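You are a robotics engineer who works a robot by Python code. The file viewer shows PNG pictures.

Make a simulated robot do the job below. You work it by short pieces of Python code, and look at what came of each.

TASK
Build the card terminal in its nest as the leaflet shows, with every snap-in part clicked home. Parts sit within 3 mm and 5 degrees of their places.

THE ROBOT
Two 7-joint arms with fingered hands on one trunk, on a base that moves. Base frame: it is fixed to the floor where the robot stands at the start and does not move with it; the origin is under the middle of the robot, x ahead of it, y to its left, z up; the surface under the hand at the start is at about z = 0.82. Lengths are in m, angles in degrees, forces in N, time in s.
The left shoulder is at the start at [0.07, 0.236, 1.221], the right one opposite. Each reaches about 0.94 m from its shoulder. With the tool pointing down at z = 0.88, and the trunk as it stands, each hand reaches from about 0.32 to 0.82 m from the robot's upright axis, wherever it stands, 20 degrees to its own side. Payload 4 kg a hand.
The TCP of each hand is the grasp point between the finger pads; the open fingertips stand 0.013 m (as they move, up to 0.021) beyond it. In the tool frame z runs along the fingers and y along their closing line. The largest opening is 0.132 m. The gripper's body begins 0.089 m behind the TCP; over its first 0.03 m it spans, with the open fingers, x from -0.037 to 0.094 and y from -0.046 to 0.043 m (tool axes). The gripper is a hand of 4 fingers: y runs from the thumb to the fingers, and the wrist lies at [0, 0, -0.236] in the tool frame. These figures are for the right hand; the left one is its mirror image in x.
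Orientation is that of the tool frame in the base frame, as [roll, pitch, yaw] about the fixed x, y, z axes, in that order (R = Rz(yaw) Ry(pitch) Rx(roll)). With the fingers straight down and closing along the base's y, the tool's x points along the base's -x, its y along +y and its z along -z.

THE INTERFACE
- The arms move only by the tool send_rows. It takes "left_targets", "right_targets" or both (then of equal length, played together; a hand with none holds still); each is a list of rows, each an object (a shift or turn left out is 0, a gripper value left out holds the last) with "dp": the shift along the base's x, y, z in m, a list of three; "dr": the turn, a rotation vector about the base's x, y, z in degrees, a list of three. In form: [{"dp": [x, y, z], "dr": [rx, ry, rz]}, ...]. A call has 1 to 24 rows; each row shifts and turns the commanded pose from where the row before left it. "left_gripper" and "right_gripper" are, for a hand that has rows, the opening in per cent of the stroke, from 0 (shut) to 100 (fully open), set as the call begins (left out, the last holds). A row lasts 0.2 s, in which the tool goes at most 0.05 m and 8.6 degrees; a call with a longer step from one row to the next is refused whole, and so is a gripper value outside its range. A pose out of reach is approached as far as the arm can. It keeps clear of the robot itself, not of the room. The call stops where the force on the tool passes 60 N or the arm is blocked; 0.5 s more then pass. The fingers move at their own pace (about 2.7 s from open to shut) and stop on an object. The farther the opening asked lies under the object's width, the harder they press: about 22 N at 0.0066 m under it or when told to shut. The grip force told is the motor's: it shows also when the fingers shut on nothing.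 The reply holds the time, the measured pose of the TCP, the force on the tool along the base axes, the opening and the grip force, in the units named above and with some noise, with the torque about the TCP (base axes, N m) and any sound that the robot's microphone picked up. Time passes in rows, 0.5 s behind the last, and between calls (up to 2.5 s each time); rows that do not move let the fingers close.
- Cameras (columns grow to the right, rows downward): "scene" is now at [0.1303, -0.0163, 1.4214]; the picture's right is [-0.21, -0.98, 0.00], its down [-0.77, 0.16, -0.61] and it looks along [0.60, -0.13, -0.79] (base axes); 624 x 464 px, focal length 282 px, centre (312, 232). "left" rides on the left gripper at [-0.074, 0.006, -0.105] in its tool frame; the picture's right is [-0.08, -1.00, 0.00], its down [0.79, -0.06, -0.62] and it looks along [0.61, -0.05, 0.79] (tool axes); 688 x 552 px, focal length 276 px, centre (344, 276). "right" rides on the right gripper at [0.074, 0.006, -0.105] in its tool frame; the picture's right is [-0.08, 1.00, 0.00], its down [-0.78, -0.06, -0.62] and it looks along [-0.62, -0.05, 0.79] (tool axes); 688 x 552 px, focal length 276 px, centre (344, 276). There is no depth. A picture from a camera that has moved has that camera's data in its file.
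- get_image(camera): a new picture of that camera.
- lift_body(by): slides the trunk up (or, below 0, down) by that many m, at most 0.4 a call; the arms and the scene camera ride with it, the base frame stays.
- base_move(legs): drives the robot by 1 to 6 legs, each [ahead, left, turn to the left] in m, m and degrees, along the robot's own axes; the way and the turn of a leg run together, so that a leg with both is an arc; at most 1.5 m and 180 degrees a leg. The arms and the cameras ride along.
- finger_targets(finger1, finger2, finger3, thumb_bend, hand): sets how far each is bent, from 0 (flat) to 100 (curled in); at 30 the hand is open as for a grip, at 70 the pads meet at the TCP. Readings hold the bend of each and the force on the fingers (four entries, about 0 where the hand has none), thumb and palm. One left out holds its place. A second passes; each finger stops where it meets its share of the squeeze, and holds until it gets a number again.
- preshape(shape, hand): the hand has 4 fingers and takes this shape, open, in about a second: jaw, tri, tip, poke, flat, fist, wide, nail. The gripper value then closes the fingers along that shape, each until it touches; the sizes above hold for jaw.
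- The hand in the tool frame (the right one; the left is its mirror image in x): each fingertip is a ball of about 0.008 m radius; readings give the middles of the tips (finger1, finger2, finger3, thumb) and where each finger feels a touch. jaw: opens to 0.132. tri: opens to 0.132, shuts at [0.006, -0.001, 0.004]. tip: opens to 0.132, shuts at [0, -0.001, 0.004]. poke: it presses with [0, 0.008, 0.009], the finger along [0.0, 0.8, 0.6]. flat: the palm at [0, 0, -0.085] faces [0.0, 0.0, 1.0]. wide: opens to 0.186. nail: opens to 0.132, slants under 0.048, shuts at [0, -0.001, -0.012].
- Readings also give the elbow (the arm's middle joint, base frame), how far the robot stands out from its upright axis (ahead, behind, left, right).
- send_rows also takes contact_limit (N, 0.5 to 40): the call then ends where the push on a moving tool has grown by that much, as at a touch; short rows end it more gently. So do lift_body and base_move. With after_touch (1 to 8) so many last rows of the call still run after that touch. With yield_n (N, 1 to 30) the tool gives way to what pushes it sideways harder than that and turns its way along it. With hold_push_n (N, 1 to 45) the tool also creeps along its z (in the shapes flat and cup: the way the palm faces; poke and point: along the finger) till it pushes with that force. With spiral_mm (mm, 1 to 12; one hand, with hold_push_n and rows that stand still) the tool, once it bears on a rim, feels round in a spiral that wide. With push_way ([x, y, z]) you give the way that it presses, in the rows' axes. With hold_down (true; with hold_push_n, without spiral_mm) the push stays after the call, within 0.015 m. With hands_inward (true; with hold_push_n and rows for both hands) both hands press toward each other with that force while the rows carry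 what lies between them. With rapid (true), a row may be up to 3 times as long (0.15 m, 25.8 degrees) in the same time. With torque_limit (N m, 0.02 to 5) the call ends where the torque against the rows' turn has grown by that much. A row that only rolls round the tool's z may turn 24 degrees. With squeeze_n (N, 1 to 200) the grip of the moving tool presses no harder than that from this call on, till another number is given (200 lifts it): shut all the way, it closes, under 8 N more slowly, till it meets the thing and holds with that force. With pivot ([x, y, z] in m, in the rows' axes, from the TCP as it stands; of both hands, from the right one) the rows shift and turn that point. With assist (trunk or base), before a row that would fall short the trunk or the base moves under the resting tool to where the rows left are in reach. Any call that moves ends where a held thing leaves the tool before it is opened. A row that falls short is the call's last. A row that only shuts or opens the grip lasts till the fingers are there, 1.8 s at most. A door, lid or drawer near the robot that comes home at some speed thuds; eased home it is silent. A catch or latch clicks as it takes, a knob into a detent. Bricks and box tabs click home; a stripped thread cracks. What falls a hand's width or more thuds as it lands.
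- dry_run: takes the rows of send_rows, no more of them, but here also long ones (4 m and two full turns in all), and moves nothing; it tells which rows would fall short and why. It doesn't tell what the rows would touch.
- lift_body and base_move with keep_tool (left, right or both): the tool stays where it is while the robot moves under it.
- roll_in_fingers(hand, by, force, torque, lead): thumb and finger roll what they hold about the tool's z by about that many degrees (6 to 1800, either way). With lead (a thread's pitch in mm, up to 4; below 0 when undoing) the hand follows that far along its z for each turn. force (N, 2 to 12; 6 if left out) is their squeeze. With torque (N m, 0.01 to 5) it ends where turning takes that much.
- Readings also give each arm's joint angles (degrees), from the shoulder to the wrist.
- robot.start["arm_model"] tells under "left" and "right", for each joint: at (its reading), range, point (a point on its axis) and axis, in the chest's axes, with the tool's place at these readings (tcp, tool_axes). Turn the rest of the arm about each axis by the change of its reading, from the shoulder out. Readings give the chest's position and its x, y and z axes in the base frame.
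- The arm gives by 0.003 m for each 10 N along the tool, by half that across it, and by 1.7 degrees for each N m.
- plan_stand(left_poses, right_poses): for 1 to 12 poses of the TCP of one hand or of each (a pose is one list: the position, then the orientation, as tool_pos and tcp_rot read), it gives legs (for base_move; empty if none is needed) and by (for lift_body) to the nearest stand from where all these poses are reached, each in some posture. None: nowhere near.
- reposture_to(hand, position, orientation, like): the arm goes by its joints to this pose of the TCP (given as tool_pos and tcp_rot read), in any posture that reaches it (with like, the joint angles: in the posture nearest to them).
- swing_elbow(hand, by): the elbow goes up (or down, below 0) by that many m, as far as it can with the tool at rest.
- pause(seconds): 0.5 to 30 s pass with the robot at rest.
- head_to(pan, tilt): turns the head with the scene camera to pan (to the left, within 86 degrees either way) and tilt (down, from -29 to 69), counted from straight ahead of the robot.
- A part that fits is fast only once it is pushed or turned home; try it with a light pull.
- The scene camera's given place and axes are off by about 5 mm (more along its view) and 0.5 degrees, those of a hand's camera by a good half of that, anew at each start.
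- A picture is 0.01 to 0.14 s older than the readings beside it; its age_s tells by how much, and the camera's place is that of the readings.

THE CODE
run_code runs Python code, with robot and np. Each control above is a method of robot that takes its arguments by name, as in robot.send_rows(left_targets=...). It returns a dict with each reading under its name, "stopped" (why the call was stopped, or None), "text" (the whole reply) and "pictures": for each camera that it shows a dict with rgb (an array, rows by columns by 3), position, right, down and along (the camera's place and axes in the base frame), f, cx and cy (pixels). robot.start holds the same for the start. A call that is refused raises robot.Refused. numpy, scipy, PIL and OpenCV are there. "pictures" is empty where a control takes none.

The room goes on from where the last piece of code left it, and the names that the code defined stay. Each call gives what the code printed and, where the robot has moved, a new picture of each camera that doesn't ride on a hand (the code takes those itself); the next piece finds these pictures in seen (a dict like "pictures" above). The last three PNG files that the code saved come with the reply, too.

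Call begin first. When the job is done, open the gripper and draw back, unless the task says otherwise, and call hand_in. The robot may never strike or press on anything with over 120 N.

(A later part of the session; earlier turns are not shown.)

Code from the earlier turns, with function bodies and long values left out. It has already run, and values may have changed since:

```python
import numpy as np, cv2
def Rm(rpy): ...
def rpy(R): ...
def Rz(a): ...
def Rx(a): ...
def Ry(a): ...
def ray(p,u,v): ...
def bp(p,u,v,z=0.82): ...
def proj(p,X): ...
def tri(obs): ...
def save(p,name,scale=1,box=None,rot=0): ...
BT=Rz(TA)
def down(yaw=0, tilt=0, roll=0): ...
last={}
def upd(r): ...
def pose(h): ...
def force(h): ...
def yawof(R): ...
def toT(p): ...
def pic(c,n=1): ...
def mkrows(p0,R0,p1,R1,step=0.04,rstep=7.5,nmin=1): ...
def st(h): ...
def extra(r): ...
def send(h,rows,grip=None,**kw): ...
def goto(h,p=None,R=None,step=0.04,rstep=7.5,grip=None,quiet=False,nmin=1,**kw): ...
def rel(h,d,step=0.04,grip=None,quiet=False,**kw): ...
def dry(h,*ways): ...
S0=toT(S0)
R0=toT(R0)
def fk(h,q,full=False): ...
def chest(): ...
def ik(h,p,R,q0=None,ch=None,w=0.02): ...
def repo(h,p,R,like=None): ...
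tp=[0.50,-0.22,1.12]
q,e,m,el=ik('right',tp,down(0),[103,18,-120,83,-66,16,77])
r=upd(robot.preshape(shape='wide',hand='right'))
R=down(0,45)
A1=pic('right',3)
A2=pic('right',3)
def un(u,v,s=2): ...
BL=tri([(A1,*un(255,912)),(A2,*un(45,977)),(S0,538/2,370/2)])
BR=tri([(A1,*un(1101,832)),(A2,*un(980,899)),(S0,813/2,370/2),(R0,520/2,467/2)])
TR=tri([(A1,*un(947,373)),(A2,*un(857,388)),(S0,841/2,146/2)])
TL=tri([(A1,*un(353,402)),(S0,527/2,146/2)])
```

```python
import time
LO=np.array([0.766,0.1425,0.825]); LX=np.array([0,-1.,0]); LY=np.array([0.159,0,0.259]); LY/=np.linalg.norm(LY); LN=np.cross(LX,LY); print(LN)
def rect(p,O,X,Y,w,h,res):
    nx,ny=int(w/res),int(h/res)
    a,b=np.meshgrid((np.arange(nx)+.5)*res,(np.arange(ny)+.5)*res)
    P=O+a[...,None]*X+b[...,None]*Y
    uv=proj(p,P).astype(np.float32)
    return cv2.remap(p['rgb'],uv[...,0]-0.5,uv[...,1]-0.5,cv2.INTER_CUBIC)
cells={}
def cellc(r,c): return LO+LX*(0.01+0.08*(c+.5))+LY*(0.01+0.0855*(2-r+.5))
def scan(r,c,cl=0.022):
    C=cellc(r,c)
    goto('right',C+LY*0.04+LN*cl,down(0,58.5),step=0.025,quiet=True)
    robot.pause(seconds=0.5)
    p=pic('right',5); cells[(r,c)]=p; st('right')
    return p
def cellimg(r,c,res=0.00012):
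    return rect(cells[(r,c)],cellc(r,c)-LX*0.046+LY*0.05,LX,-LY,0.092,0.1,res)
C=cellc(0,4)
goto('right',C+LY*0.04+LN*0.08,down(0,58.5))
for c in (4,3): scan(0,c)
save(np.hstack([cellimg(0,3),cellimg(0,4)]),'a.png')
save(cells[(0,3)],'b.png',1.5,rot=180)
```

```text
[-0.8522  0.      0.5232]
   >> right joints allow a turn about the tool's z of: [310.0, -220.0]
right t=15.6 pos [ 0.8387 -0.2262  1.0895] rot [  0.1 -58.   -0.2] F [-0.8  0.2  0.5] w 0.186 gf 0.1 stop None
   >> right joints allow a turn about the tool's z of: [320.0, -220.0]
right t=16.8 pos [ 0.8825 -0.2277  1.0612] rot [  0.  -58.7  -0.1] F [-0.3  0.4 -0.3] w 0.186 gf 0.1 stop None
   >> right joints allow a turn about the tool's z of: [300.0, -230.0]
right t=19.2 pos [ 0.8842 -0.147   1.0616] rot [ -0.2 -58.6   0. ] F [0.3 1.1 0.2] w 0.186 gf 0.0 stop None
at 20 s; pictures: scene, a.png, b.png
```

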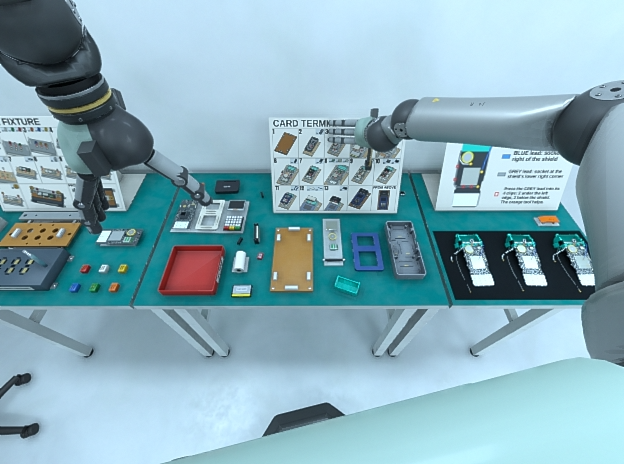

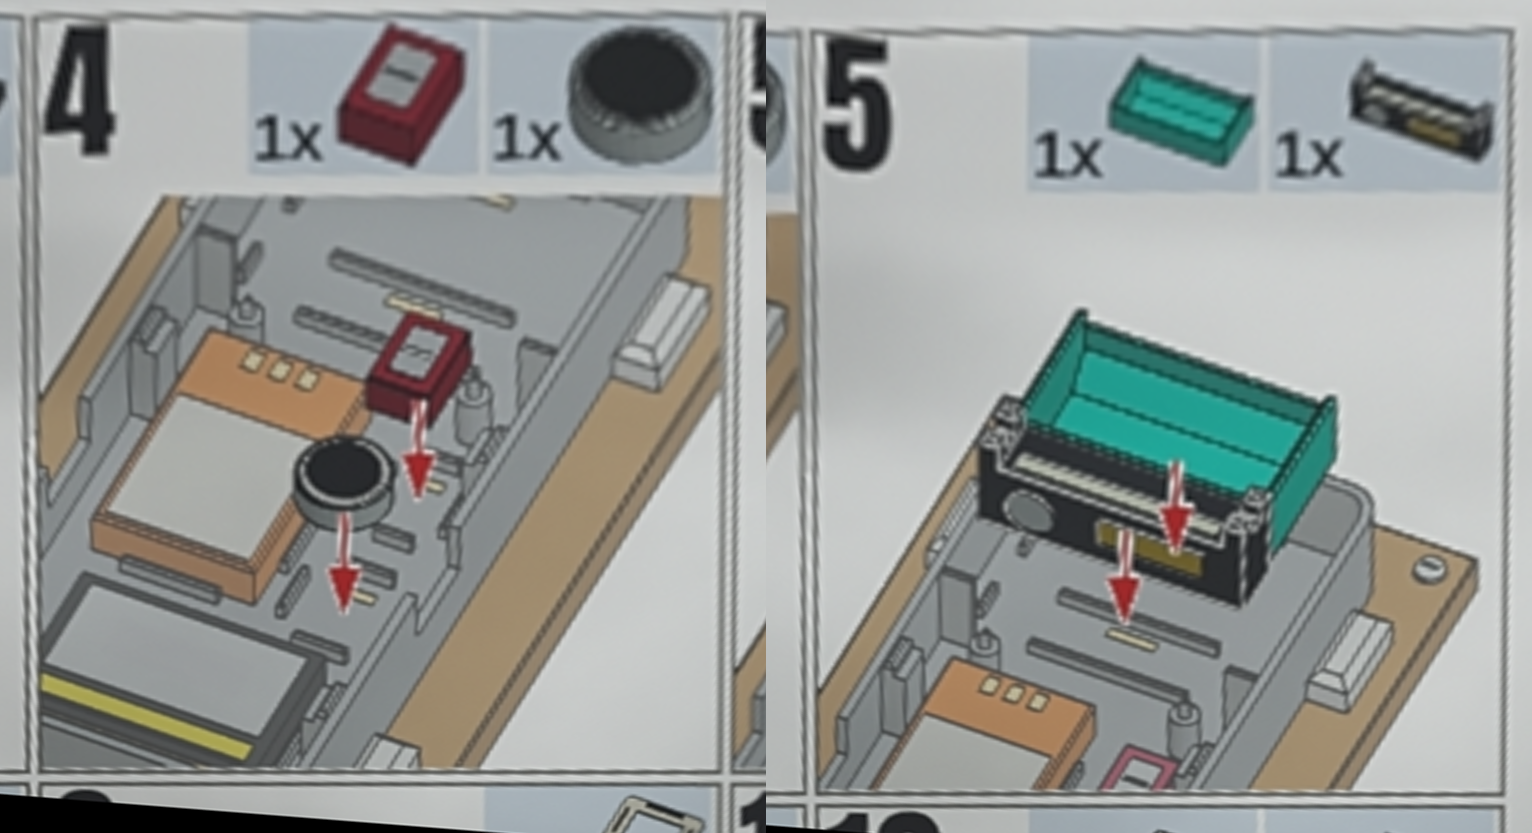

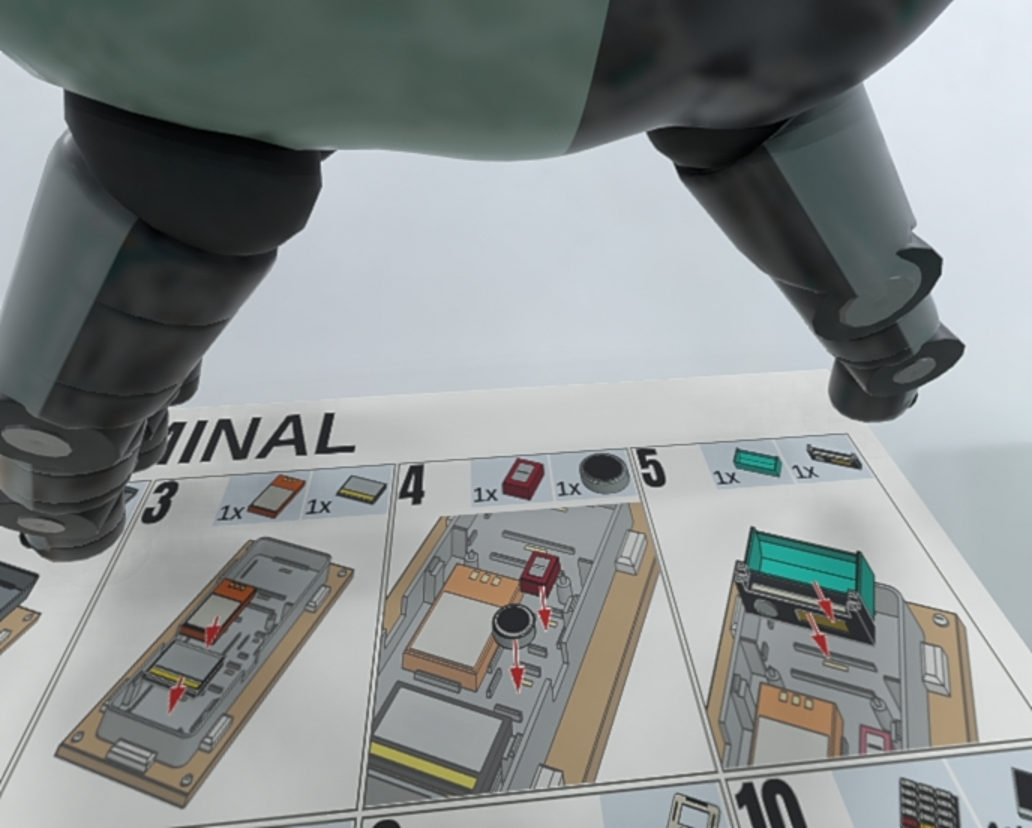

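```python
def extra(r):
    t=r['text']
    out=[l for l in t.split('\n') if not any(l.startswith(s) for s in('left_','right_','time','trunk travel','robot x','stands out','chest','head pan','right joints allow','left joints allow'))]
    s=' | '.join(o for o in out if o.strip())
    if s: print('   >>',s)
for r_,c in [(0,2),(0,1),(1,1),(1,0),(2,0),(2,1),(2,2),(1,2),(1,3),(1,4),(2,4),(2,3)]:
    scan(r_,c)
C=cellc(2,3)
goto('right',C+LY*0.06+LN*0.12,down(0,45))
import pickle; pickle.dump(cells,open('cells.pkl','wb'))
save(np.hstack([cellimg(0,1),cellimg(0,2)]),'a.png')
save(np.hstack([cellimg(1,0),cellimg(1,1)]),'b.png')
save(np.hstack([cellimg(1,2),cellimg(1,3)]),'c.png')
```

```text
right t=21.0 pos [ 0.8877 -0.0679  1.0602] rot [  0.  -58.6   0.4] F [0.3 0.3 0.5] w 0.186 gf 0.0 stop None
right t=23.2 pos [0.883  0.0135 1.0625] rot [  0.2 -58.6  -0.2] F [-1.   0.2  0.3] w 0.186 gf 0.0 stop None
right t=25.0 pos [0.84   0.0107 0.9884] rot [  0.1 -58.4  -0.2] F [ 0.3 -0.3 -0.9] w 0.186 gf 0.1 stop None
right t=26.8 pos [0.8404 0.0947 0.9887] rot [  0.  -58.4  -0.2] F [-0.6  0.3  0. ] w 0.186 gf 0.1 stop None
right t=28.6 pos [0.7964 0.0917 0.9168] rot [ -0.2 -58.3   0.5] F [ 0.3 -0.4 -0.2] w 0.186 gf 0.0 stop None
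right t=30.9 pos [0.7959 0.0126 0.9149] rot [  0.  -58.8  -0.1] F [-0.   0.6 -0.9] w 0.186 gf 0.0 stop None
right t=32.7 pos [ 0.7965 -0.067   0.916 ] rot [  0.  -58.1   0. ] F [-0.3  0.1 -0.2] w 0.186 gf 0.1 stop None
right t=34.3 pos [ 0.8411 -0.0679  0.988 ] rot [ -0.  -58.6   0. ] F [ 0.4  0.1 -0.3] w 0.186 gf 0.2 stop None
right t=36.1 pos [ 0.8401 -0.1493  0.9894] rot [  0.1 -58.6  -0. ] F [ 0.1 -0.7 -0.1] w 0.186 gf 0.0 stop None
right t=38.3 pos [ 0.8407 -0.2251  0.9869] rot [  0.  -58.6   0. ] F [ 1.2  0.2 -0.5] w 0.186 gf 0.1 stop None
right t=40.0 pos [ 0.7942 -0.2282  0.9163] rot [  0.1 -58.5  -0.2] F [0.3 0.3 0.1] w 0.186 gf 0.1 stop None
right t=42.0 pos [ 0.7949 -0.1475  0.9166] rot [ -0.  -58.3   0. ] F [ 0.3 -0.1  0.2] w 0.186 gf 0.0 stop None
right t=43.7 pos [ 0.7239 -0.1471  0.983 ] rot [ -0.1 -45.2  -0. ] F [0.1 0.  0.4] w 0.186 gf 0.0 stop None
at 44 s; pictures: scene, a.png, b.png, c.png
```

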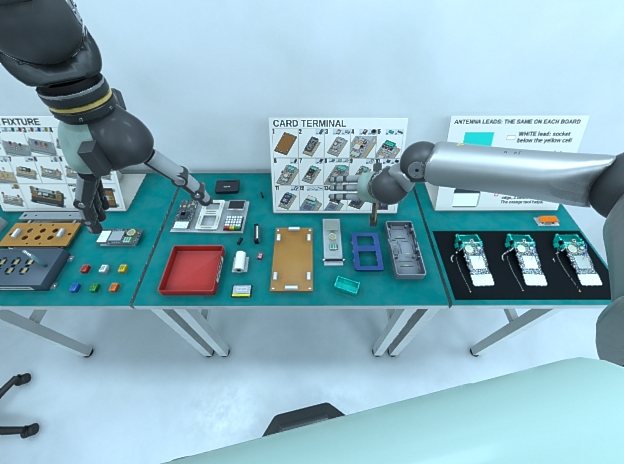

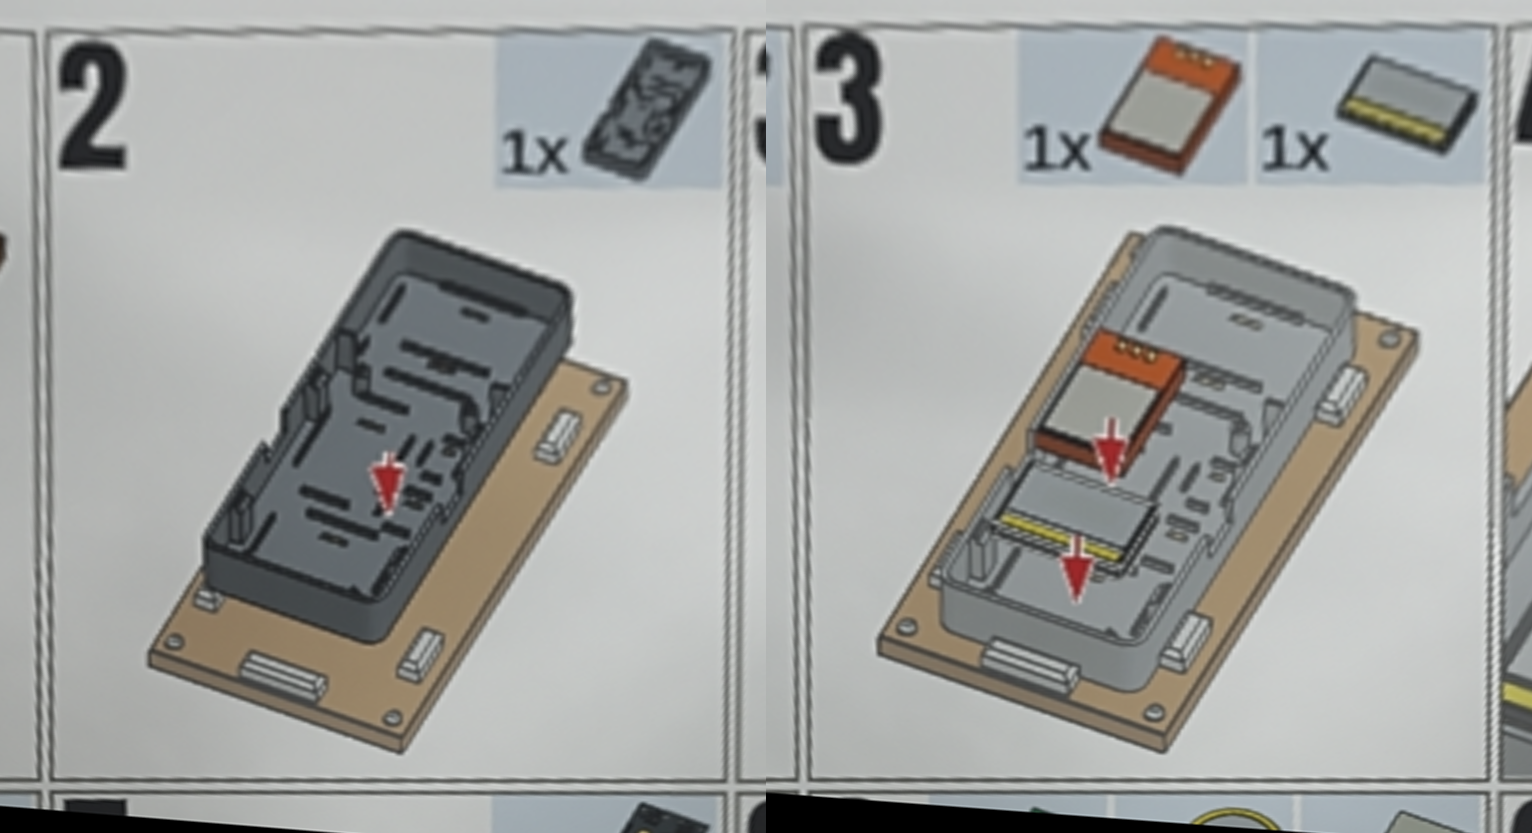

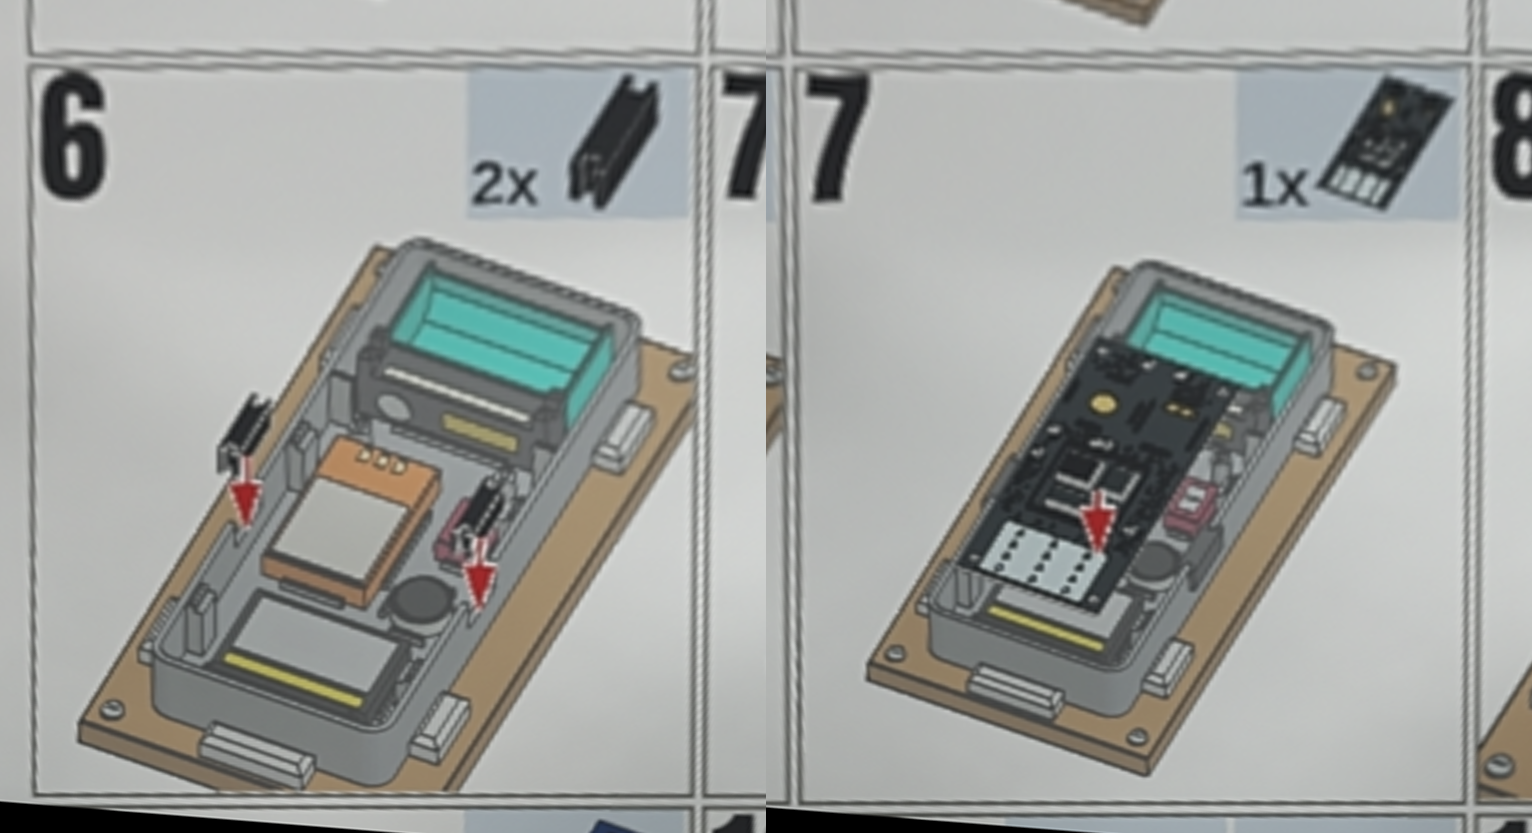

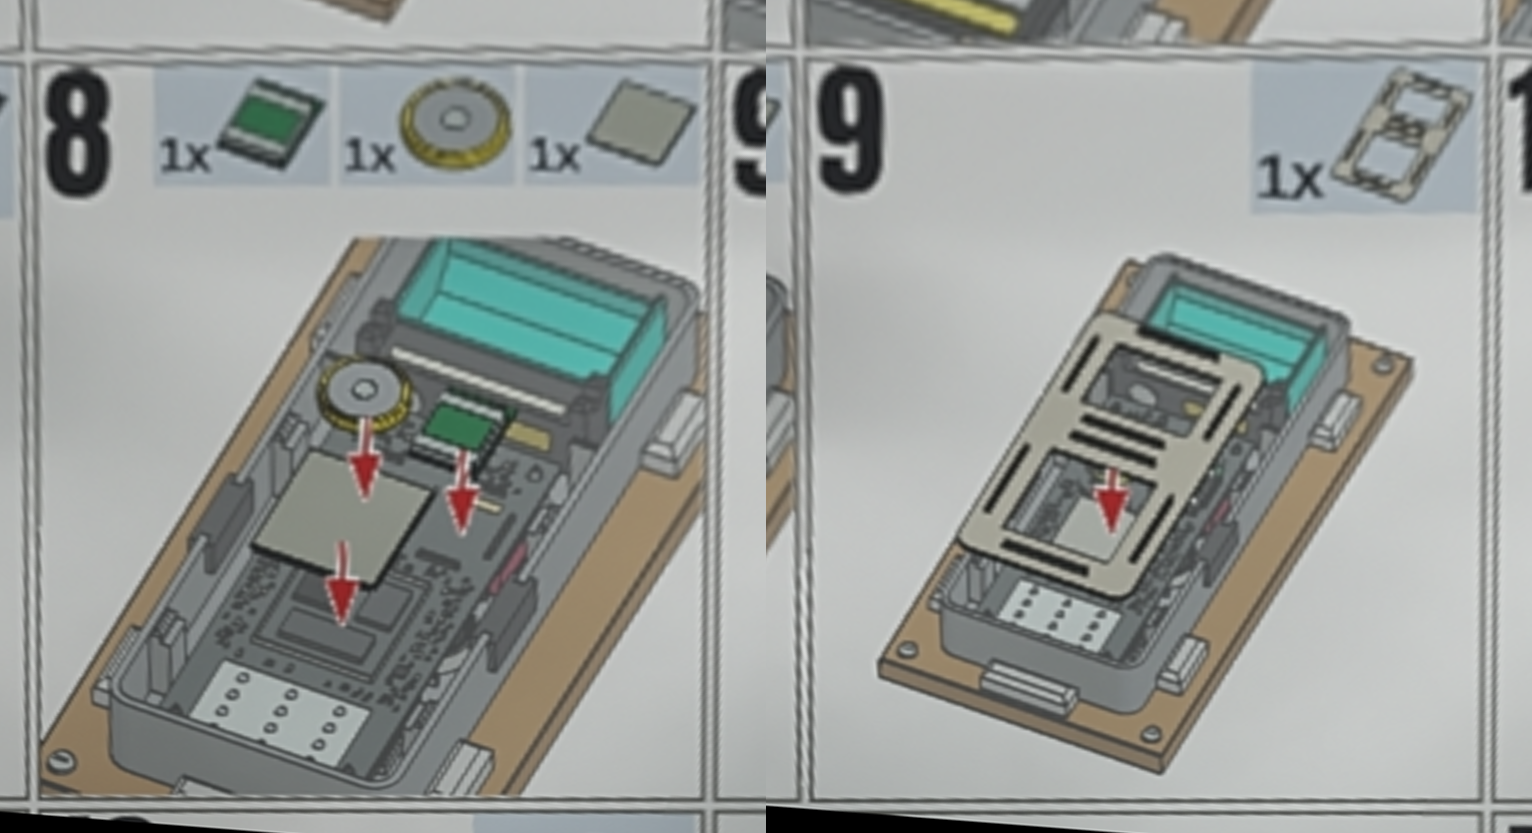

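```python
save(np.hstack([cellimg(1,4),cellimg(2,0)]),'d.png')
save(np.hstack([cellimg(2,1),cellimg(2,2)]),'e.png')
save(np.hstack([cellimg(2,3),cellimg(2,4)]),'f.png')
```

```text
at 44 s; pictures: d.png, e.png, f.png
```

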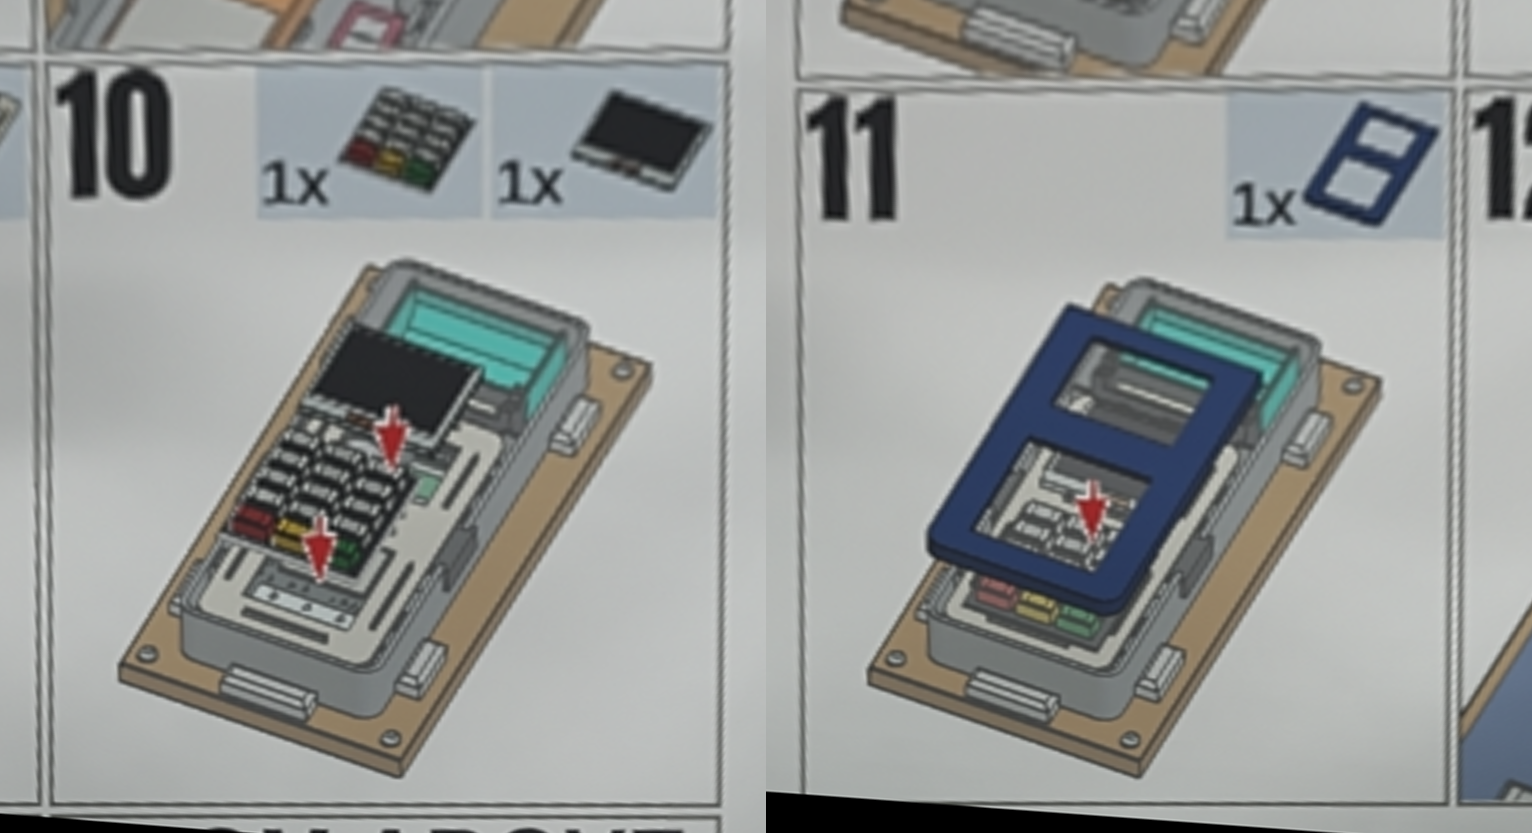

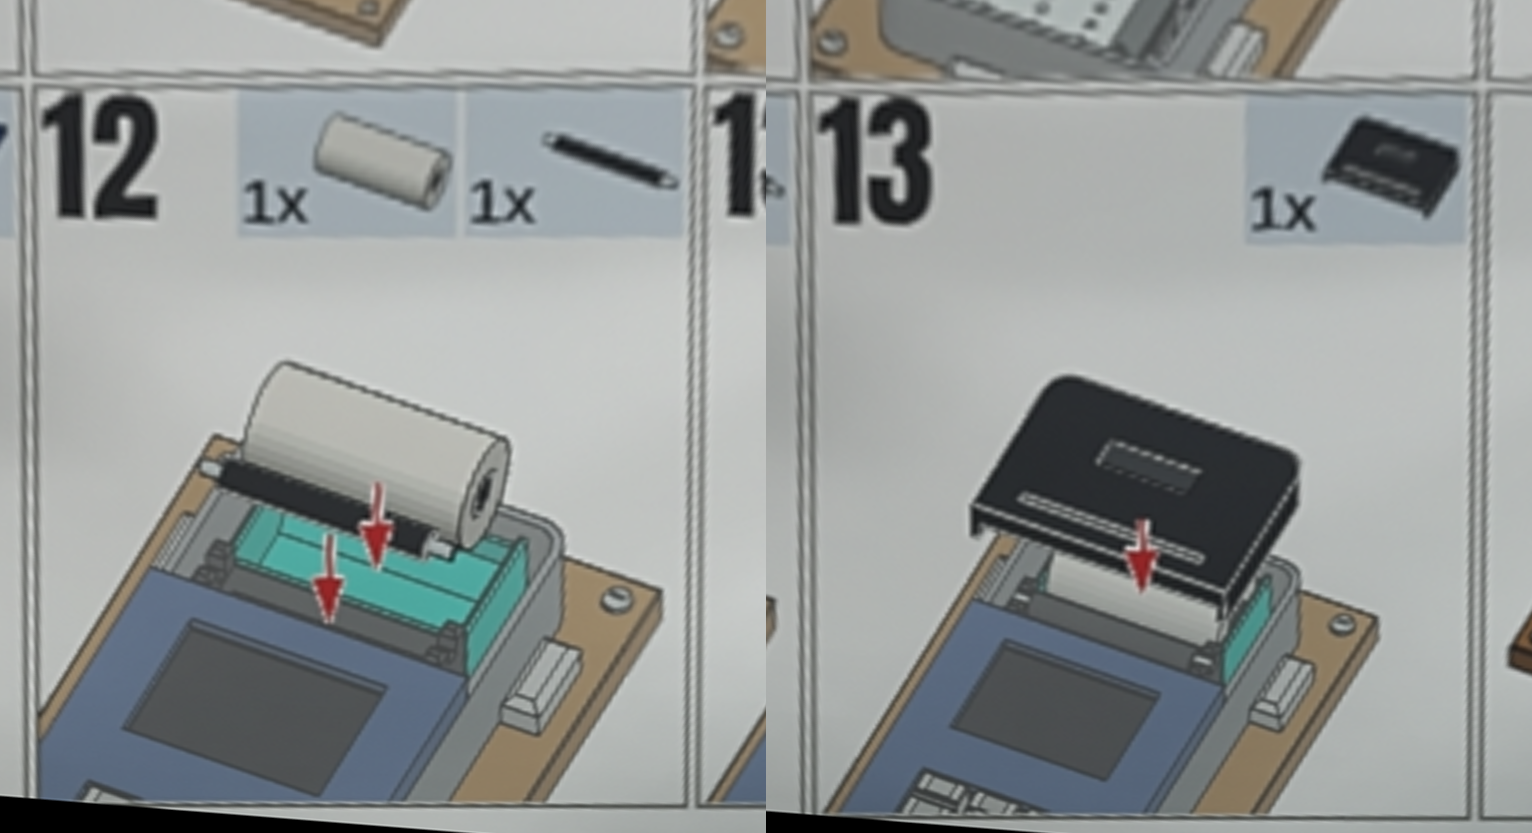

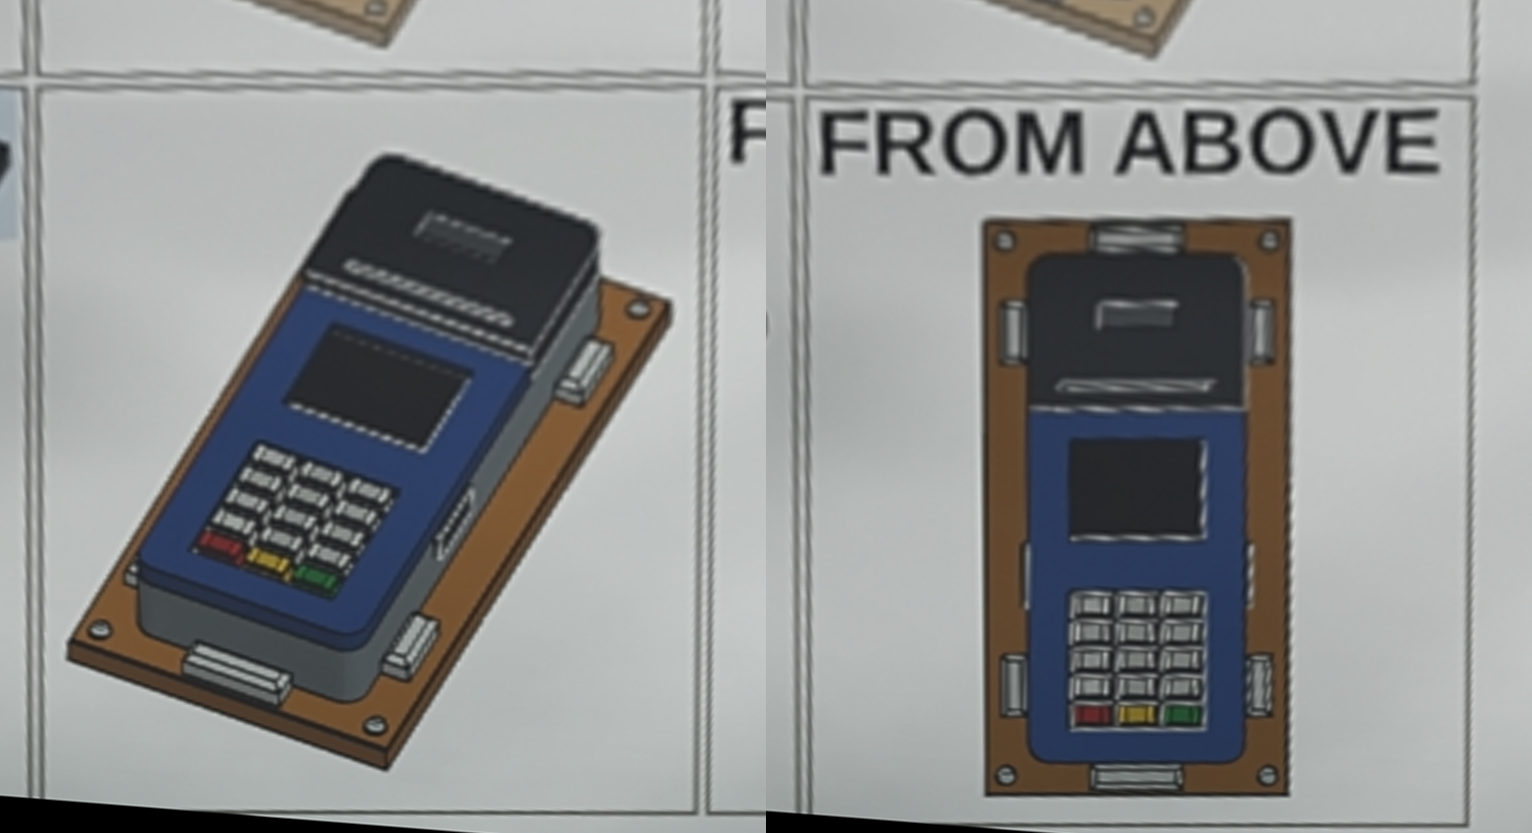

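```python
P=[];C=[];Q=[];J=[]
for i in range(12):
    r=robot.pause(seconds=0.5); P.append(r['right_tool_pos']); Q.append(r['right_tcp_rot']); J.append(r['right_joint angles'])
print(np.array(P)); print(np.array(Q)); print(np.array(J))
for i in range(8):
    r=robot.get_image(camera='right'); p=r['pictures']['right']; print(p['position'],p['along'],p['right'],p['age_s'])
print(r.keys())
print(robot.pause(seconds=0.5)['text'])
```

```text
[[ 0.6774 -0.2943  0.9832]
 [ 0.6773 -0.2942  0.9832]
 [ 0.6773 -0.2942  0.9832]
 [ 0.6773 -0.2943  0.9831]
 [ 0.6774 -0.2942  0.9832]
 [ 0.6774 -0.2942  0.9832]
 [ 0.6773 -0.2942  0.9832]
 [ 0.6773 -0.2942  0.9832]
 [ 0.6773 -0.2942  0.9832]
 [ 0.6773 -0.2942  0.9832]
 [ 0.6774 -0.2942  0.9832]
 [ 0.6773 -0.2942  0.9832]]
[[-179.9   45.1  168.1]
 [-179.9   45.1  168.1]
 [-179.9   45.1  168.1]
 [-179.9   45.1  168.1]
 [-179.9   45.1  168.1]
 [-179.9   45.1  168.1]
 [-179.9   45.1  168.1]
 [-179.9   45.1  168.1]
 [-179.9   45.1  168.1]
 [-179.9   45.1  168.1]
 [-179.9   45.1  168.1]
 [-179.9   45.1  168.1]]
[[ 77.8  52.1 -96.7 102.2 -44.7 -48.1  45. ]
 [ 77.8  52.1 -96.7 102.2 -44.7 -48.1  45. ]
 [ 77.8  52.1 -96.7 102.2 -44.7 -48.1  45. ]
 [ 77.8  52.1 -96.7 102.2 -44.7 -48.1  45. ]
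 [ 77.8  52.1 -96.7 102.2 -44.7 -48.1  45. ]
 [ 77.8  52.1 -96.7 102.2 -44.7 -48.1  45. ]
 [ 77.8  52.1 -96.7 102.2 -44.7 -48.1  45. ]
 [ 77.8  52.1 -96.7 102.2 -44.7 -48.1  45. ]
 [ 77.8  52.1 -96.7 102.2 -44.7 -48.1  45. ]
 [ 77.8  52.1 -96.7 102.2 -44.7 -48.1  45. ]
 [ 77.8  52.1 -96.7 102.2 -44.7 -48.1  45. ]
 [ 77.8  52.1 -96.7 102.2 -44.7 -48.1  45. ]]
[ 0.5531 -0.2622  1.0035] [ 0.9597 -0.254  -0.1199] [0.2617 0.9637 0.0535] 0.026
[ 0.5531 -0.2622  1.0035] [ 0.9597 -0.254  -0.1199] [0.2617 0.9637 0.0535] 0.026
[ 0.5531 -0.2622  1.0035] [ 0.9597 -0.254  -0.1199] [0.2617 0.9637 0.0535] 0.026
[ 0.5531 -0.2622  1.0035] [ 0.9597 -0.254  -0.1199] [0.2617 0.9637 0.0535] 0.026
[ 0.5531 -0.2622  1.0035] [ 0.9597 -0.254  -0.1199] [0.2617 0.9637 0.0535] 0.026
[ 0.5531 -0.2622  1.0035] [ 0.9597 -0.254  -0.1199] [0.2617 0.9637 0.0535] 0.026
[ 0.5531 -0.2622  1.0035] [ 0.9597 -0.254  -0.1199] [0.2617 0.9637 0.0535] 0.026
[ 0.5531 -0.2622  1.0035] [ 0.9597 -0.254  -0.1199] [0.2617 0.9637 0.0535] 0.026
dict_keys(['stopped', 'text', 'taken', 'pictures'])
time: 50.3
left_tool_pos: [0.4605, 0.1578, 1.2408]
left_tcp_rot: [179.9, -0.1, 180.0]
left_wrist_force: [0.4, 0.1, 0.1]
left_mean force: [-0.03, 0.31, 0.04]
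left_wrist_torque: [0.0, -0.01, -0.02]
left_grip_width: 0.1315
left_gripper_force: 0.0
left_shape: jaw
left_bend: [30.0, 30.0, 30.0, 30.0]
left_finger forces: [0.0, 0.0, 0.1, 0.0, 0.1, 0.0]
left_fingertips: [[-0.0227, 0.0739, 0.0054], [0.0002, 0.0732, 0.0052], [0.0237, 0.0741, 0.0051], [0.0, -0.0763, 0.0046]]
left_joint angles: [134.0, 33.9, -108.4, 113.1, -83.2, 35.8, -104.5]
left_elbow: [0.2944, 0.4059, 1.5525]
right_tool_pos: [0.6774, -0.2942, 0.9832]
right_tcp_rot: [-179.9, 45.1, 168.1]
right_wrist_force: [-0.7, 0.0, 0.8]
right_mean force: [0.08, 0.29, 0.38]
right_wrist_torque: [0.0, -0.01, 0.03]
right_grip_width: 0.186
right_gripper_force: 0.1
right_shape: wide
right_bend: [2.0, 2.0, 2.0, 0.0]
right_finger forces: [0.0, 0.0, 0.0, 0.1, 0.0, 0.0]
right_fingertips: [[0.0231, 0.1018, -0.0138], [-0.0002, 0.1012, -0.0128], [-0.023, 0.1016, -0.0124], [0.0006, -0.1034, -0.0173]]
right_joint angles: [77.8, 52.1, -96.7, 102.2, -44.7, -48.1, 45.0]
right_elbow: [0.3037, -0.4881, 1.2898]
trunk travel left (down, up): [-0.826, 0.114]
robot x, y, heading: [-0.0013, -0.0026, -0.1]
stands out: [0.718, 0.288, 0.478, 0.565]
chest position: [0.0046, -0.0004, 1.3461]
chest axes: [[1.0, 0.0, -0.0035], [0.0, 1.0, 0.0005], [0.0035, -0.0005, 1.0]]
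head pan, tilt: [-12.0, 52.1]
at 50 s; pictures: scene
```

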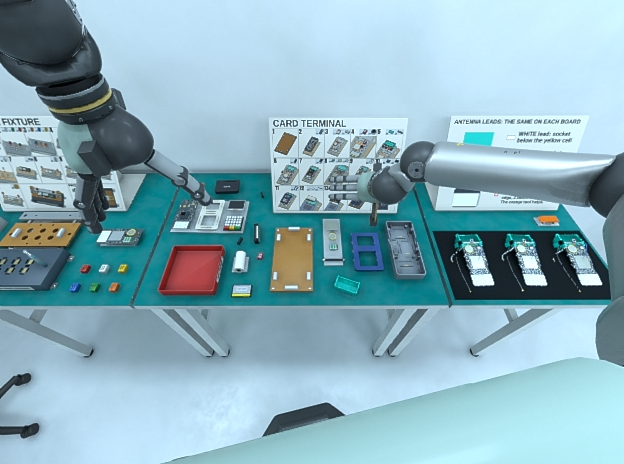

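```python
a=robot.get_image(camera='right')['pictures']['right']['rgb']; b=robot.get_image(camera='right')['pictures']['right']['rgb']; robot.pause(seconds=0.5); c=robot.get_image(camera='right')['pictures']['right']['rgb']
print(np.std(a.astype(float)-b),np.std(a.astype(float)-c))
pts={'left':[(0.5,0.068,0.86),(0.68,0.068,0.86),(0.5,0.068,0.96),(0.47,0.19,0.84),(0.72,0.42,0.84),(0.887,0.43,0.84),(0.9,0.32,0.84),(0.84,0.18,0.84)],
     'right':[(0.5,0.068,0.86),(0.68,0.068,0.86),(0.5,0.068,0.96),(0.48,-0.09,0.84),(0.61,-0.28,0.84),(0.83,-0.33,0.84)]}
q0={'left':[100,20,-115,82,-70,12,0],'right':[100,20,-115,82,-70,12,0]}
for bu in(0.10,0.15):
  for cz in(1.25,1.35,1.45):
    ch=(np.array([bu+0.005,0.068,cz]),np.eye(3))
    s=''
    for h in pts:
        s+=' '+h+':'
        for p in pts[h]:
            q,e,m,el=ik(h,p,down(90),q0[h],ch)
            s+=' %2d%s'%(m,'!' if e>0.002 else ' ')
    print(bu,cz,s)
```

```text
8.06542296187853 3.7759836999030347
0.1 1.25  left: 14  17  17  17  16   0!  0!  0! right: 14  17  17  17  15   0!
0.1 1.35  left: 20  18  14  20  20   0!  0!  0! right: 20  18  14  20  22   0!
0.1 1.45  left: 23  12  20  26  23   0!  0!  0! right: 23  12  20  28  29   0!
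0.15 1.25  left: 15  19  18   9  16   0!  0! 16  right: 15  20  18   9  14  17 
0.15 1.35  left: 20  19  15  19  21   0!  0!  0! right: 20  19  15  19  21   0 
0.15 1.45  left: 22  21  20  26  27   0!  0!  0! right: 22  21  20  28  31   0!
at 51 s; pictures: scene
```

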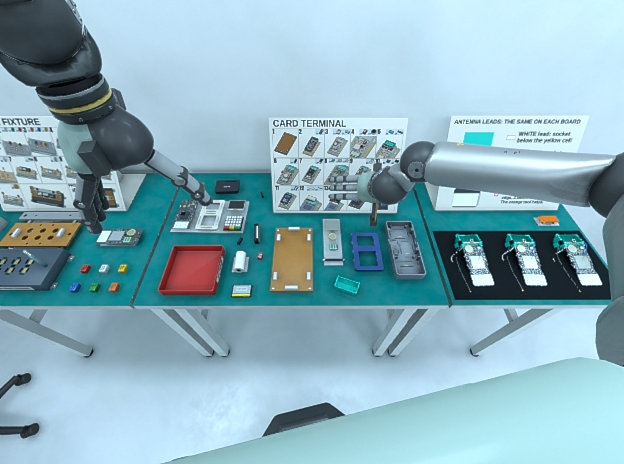

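```python
goto('right',[0.5,-0.12,1.08],down(12))
r=upd(robot.base_move(legs=[[0,0,-12],[0.15,0.068,0]])); extra(r)
print(last['robot x, y, heading'], chest(), last['stands out'])
r=upd(robot.head_to(pan=0,tilt=55))
st('left');st('right')
```

```text
right t=52.7 pos [ 0.5009 -0.1216  1.0793] rot [ 0.2  0.1 12. ] F [-0.2  0.2  0.2] w 0.186 gf 0.0 stop None
[0.1629, 0.0352, -11.9] (array([0.156 , 0.0672, 1.3399]), array([[ 1.    ,  0.0017,  0.0048],
       [-0.0017,  1.    ,  0.0002],
       [-0.0048, -0.0002,  1.    ]])) [0.562, 0.288, 0.477, 0.539]
left t=56.6 pos [0.6097 0.2248 1.2404] rot [ 0.   0.1 -0. ] F [ 1.  -1.4 -0.1] w 0.1315 gf 0.1 stop None
right t=56.6 pos [ 0.6144 -0.1545  1.0806] rot [ 0.1  0.2 -0.1] F [-0.  -0.3 -0.5] w 0.186 gf 0.0 stop None
at 57 s; pictures: scene
```

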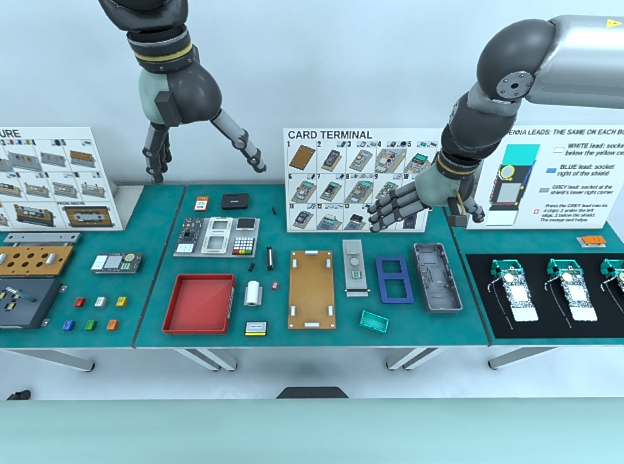

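```python
lib4 = r'''
cmd={}
def sync(h): cmd[h]=pose(h)
def goto(h,p=None,R=None,step=0.04,rstep=7.5,grip=None,quiet=False,nmin=1,**kw):
    p0,R0=cmd[h]
    if p is None:p=p0
    if R is None:R=R0
    p=np.array(p,float)
    rows=mkrows(p0,R0,p,R,step,rstep,nmin)
    ok=True
    for i in range(0,len(rows),24):
        r=send(h,rows[i:i+24],grip,**kw)
        if r['stopped']: ok=False; break
    if ok and not kw.get('hold_push_n') and not kw.get('yield_n'):
        cmd[h]=(p,R)
        pm,Rm_=pose(h)
        if np.linalg.norm(pm-p)>0.005: print('!! off by',pm-p)
    else: sync(h)
    if not quiet: st(h)
    return r
def rel(h,d,**kw): return goto(h,cmd[h][0]+np.array(d,float),**kw)
def pic(c,n=1):
    ps=[]
    for i in range(n):
        r=robot.get_image(camera=c); ps.append(toT(r['pictures'][c]))
    q=ps[-1]
    if n>1:
        q['rgb']=np.mean([x['rgb'].astype(float) for x in ps],0).round().astype(np.uint8)
    q['cam']=c
    if c!='scene':
        q['tcp']=pose(c); q['cmd']=(cmd[c][0].copy(),cmd[c][1].copy()); q['q']=list(last[c+'_joint angles']); q['chest']=chest()
        q['tips']=np.array(last[c+'_fingertips'])
    return q
def wait(s=0.5):
    r=upd(robot.pause(seconds=s)); extra(r); return r
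def look(h,n=4):
    wait(0.5); return pic(h,n)
def repo(h,p,R,like=None):
    a=dict(hand=h,position=(BT@np.array(p)).tolist(),orientation=rpy(BT@R).tolist())
    if like is not None:a['like']=[float(x) for x in like]
    r=robot.reposture_to(**a); upd(r); extra(r); st(h); print(last[h+'_joint angles']); sync(h); return r
def top(p,c,w,h,res,z):
    # top view: up = +u, left = +v
    return rect(p,np.array([c[0]+h/2,c[1]+w/2,z]),np.array([0,-1.,0]),np.array([-1.,0,0]),w,h,res)
'''
open('lib4.py','w').write(lib4); exec(lib4)
sync('left');sync('right')
goto('left',[0.55,0.42,1.15],down(0))
calR=[]
for p,R in [([0.62,-0.25,0.96],down(0)),([0.70,-0.27,0.92],down(0)),([0.60,-0.27,0.92],down(0)),([0.60,-0.12,0.92],down(0)),([0.70,-0.12,0.93],down(0)),([0.68,0.0,0.95],down(0)),([0.58,0.03,0.95],down(0)),
            ([0.58,-0.03,0.95],down(45)),([0.60,-0.03,0.95],down(90)),([0.60,-0.15,0.94],down(90)),([0.55,-0.15,0.95],down(135)),([0.55,-0.10,0.95],down(180)),([0.55,0.0,0.97],down(180))]:
    goto('right',p,R); calR.append(look('right'))
save(calR[1],'a.png',1.6,rot=180);save(calR[3],'b.png',1.6,rot=180);save(calR[9],'c.png',1.6,rot=180)
```

```text
left t=59.0 pos [0.5484 0.4205 1.15  ] rot [ 0.   0.1 -0. ] F [-0.1  1.   0.2] w 0.1316 gf 0.0 stop None
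right t=60.3 pos [ 0.6198 -0.251   0.9596] rot [ 0.2  0.3 -0.1] F [-0.2  0.7  0.5] w 0.186 gf 0.0 stop None
right t=62.4 pos [ 0.6994 -0.2718  0.919 ] rot [ 0.1  0.2 -0.1] F [-0.3  0.3  0.4] w 0.186 gf 0.0 stop None
right t=64.0 pos [ 0.5999 -0.2718  0.9199] rot [ 0.2  0.1 -0.2] F [-0.2 -0.4  0.8] w 0.186 gf 0.0 stop None
right t=65.8 pos [ 0.6009 -0.1215  0.9196] rot [ 0.1  0.1 -0. ] F [ 0.8 -0.4  0.9] w 0.186 gf 0.1 stop None
right t=67.6 pos [ 0.7018 -0.1233  0.9283] rot [0.2 0.2 0. ] F [0.2 0.4 0. ] w 0.186 gf 0.1 stop None
right t=69.5 pos [ 0.6805 -0.0014  0.948 ] rot [ 0.1  0.1 -0. ] F [-0.9 -0.2 -0.1] w 0.186 gf 0.1 stop None
right t=71.1 pos [0.5808 0.0298 0.9491] rot [ 0.1 -0.1 -0.1] F [0.2 0.1 0.6] w 0.186 gf 0.1 stop None
right t=73.2 pos [ 0.5819 -0.0313  0.9483] rot [ 0.1  0.2 45.1] F [ 0.  -0.6  0. ] w 0.186 gf 0.1 stop None
right t=75.3 pos [ 0.6012 -0.0318  0.9487] rot [ 0.3  0.2 90.2] F [ 0.3 -0.1  0.2] w 0.186 gf 0.0 stop None
right t=77.1 pos [ 0.601  -0.1488  0.9392] rot [ 0.2  0.  90.1] F [ 0.1 -0.6 -0.1] w 0.186 gf 0.0 stop None
right t=79.9 pos [ 0.5506 -0.1508  0.9483] rot [  0.2   0.  135.1] F [-0.5  0.3 -0.5] w 0.186 gf 0.1 stop None
right t=82.1 pos [ 0.5503 -0.1012  0.949 ] rot [   0.3   -0.3 -179.7] F [0.3 0.8 0.2] w 0.186 gf 0.0 stop None
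right t=83.8 pos [ 0.5488 -0.001   0.9705] rot [   0.2   -0.4 -179.9] F [ 0.3 -1.3 -0.6] w 0.186 gf 0.1 stop None
at 84 s; pictures: scene, a.png, b.png, c.png
```

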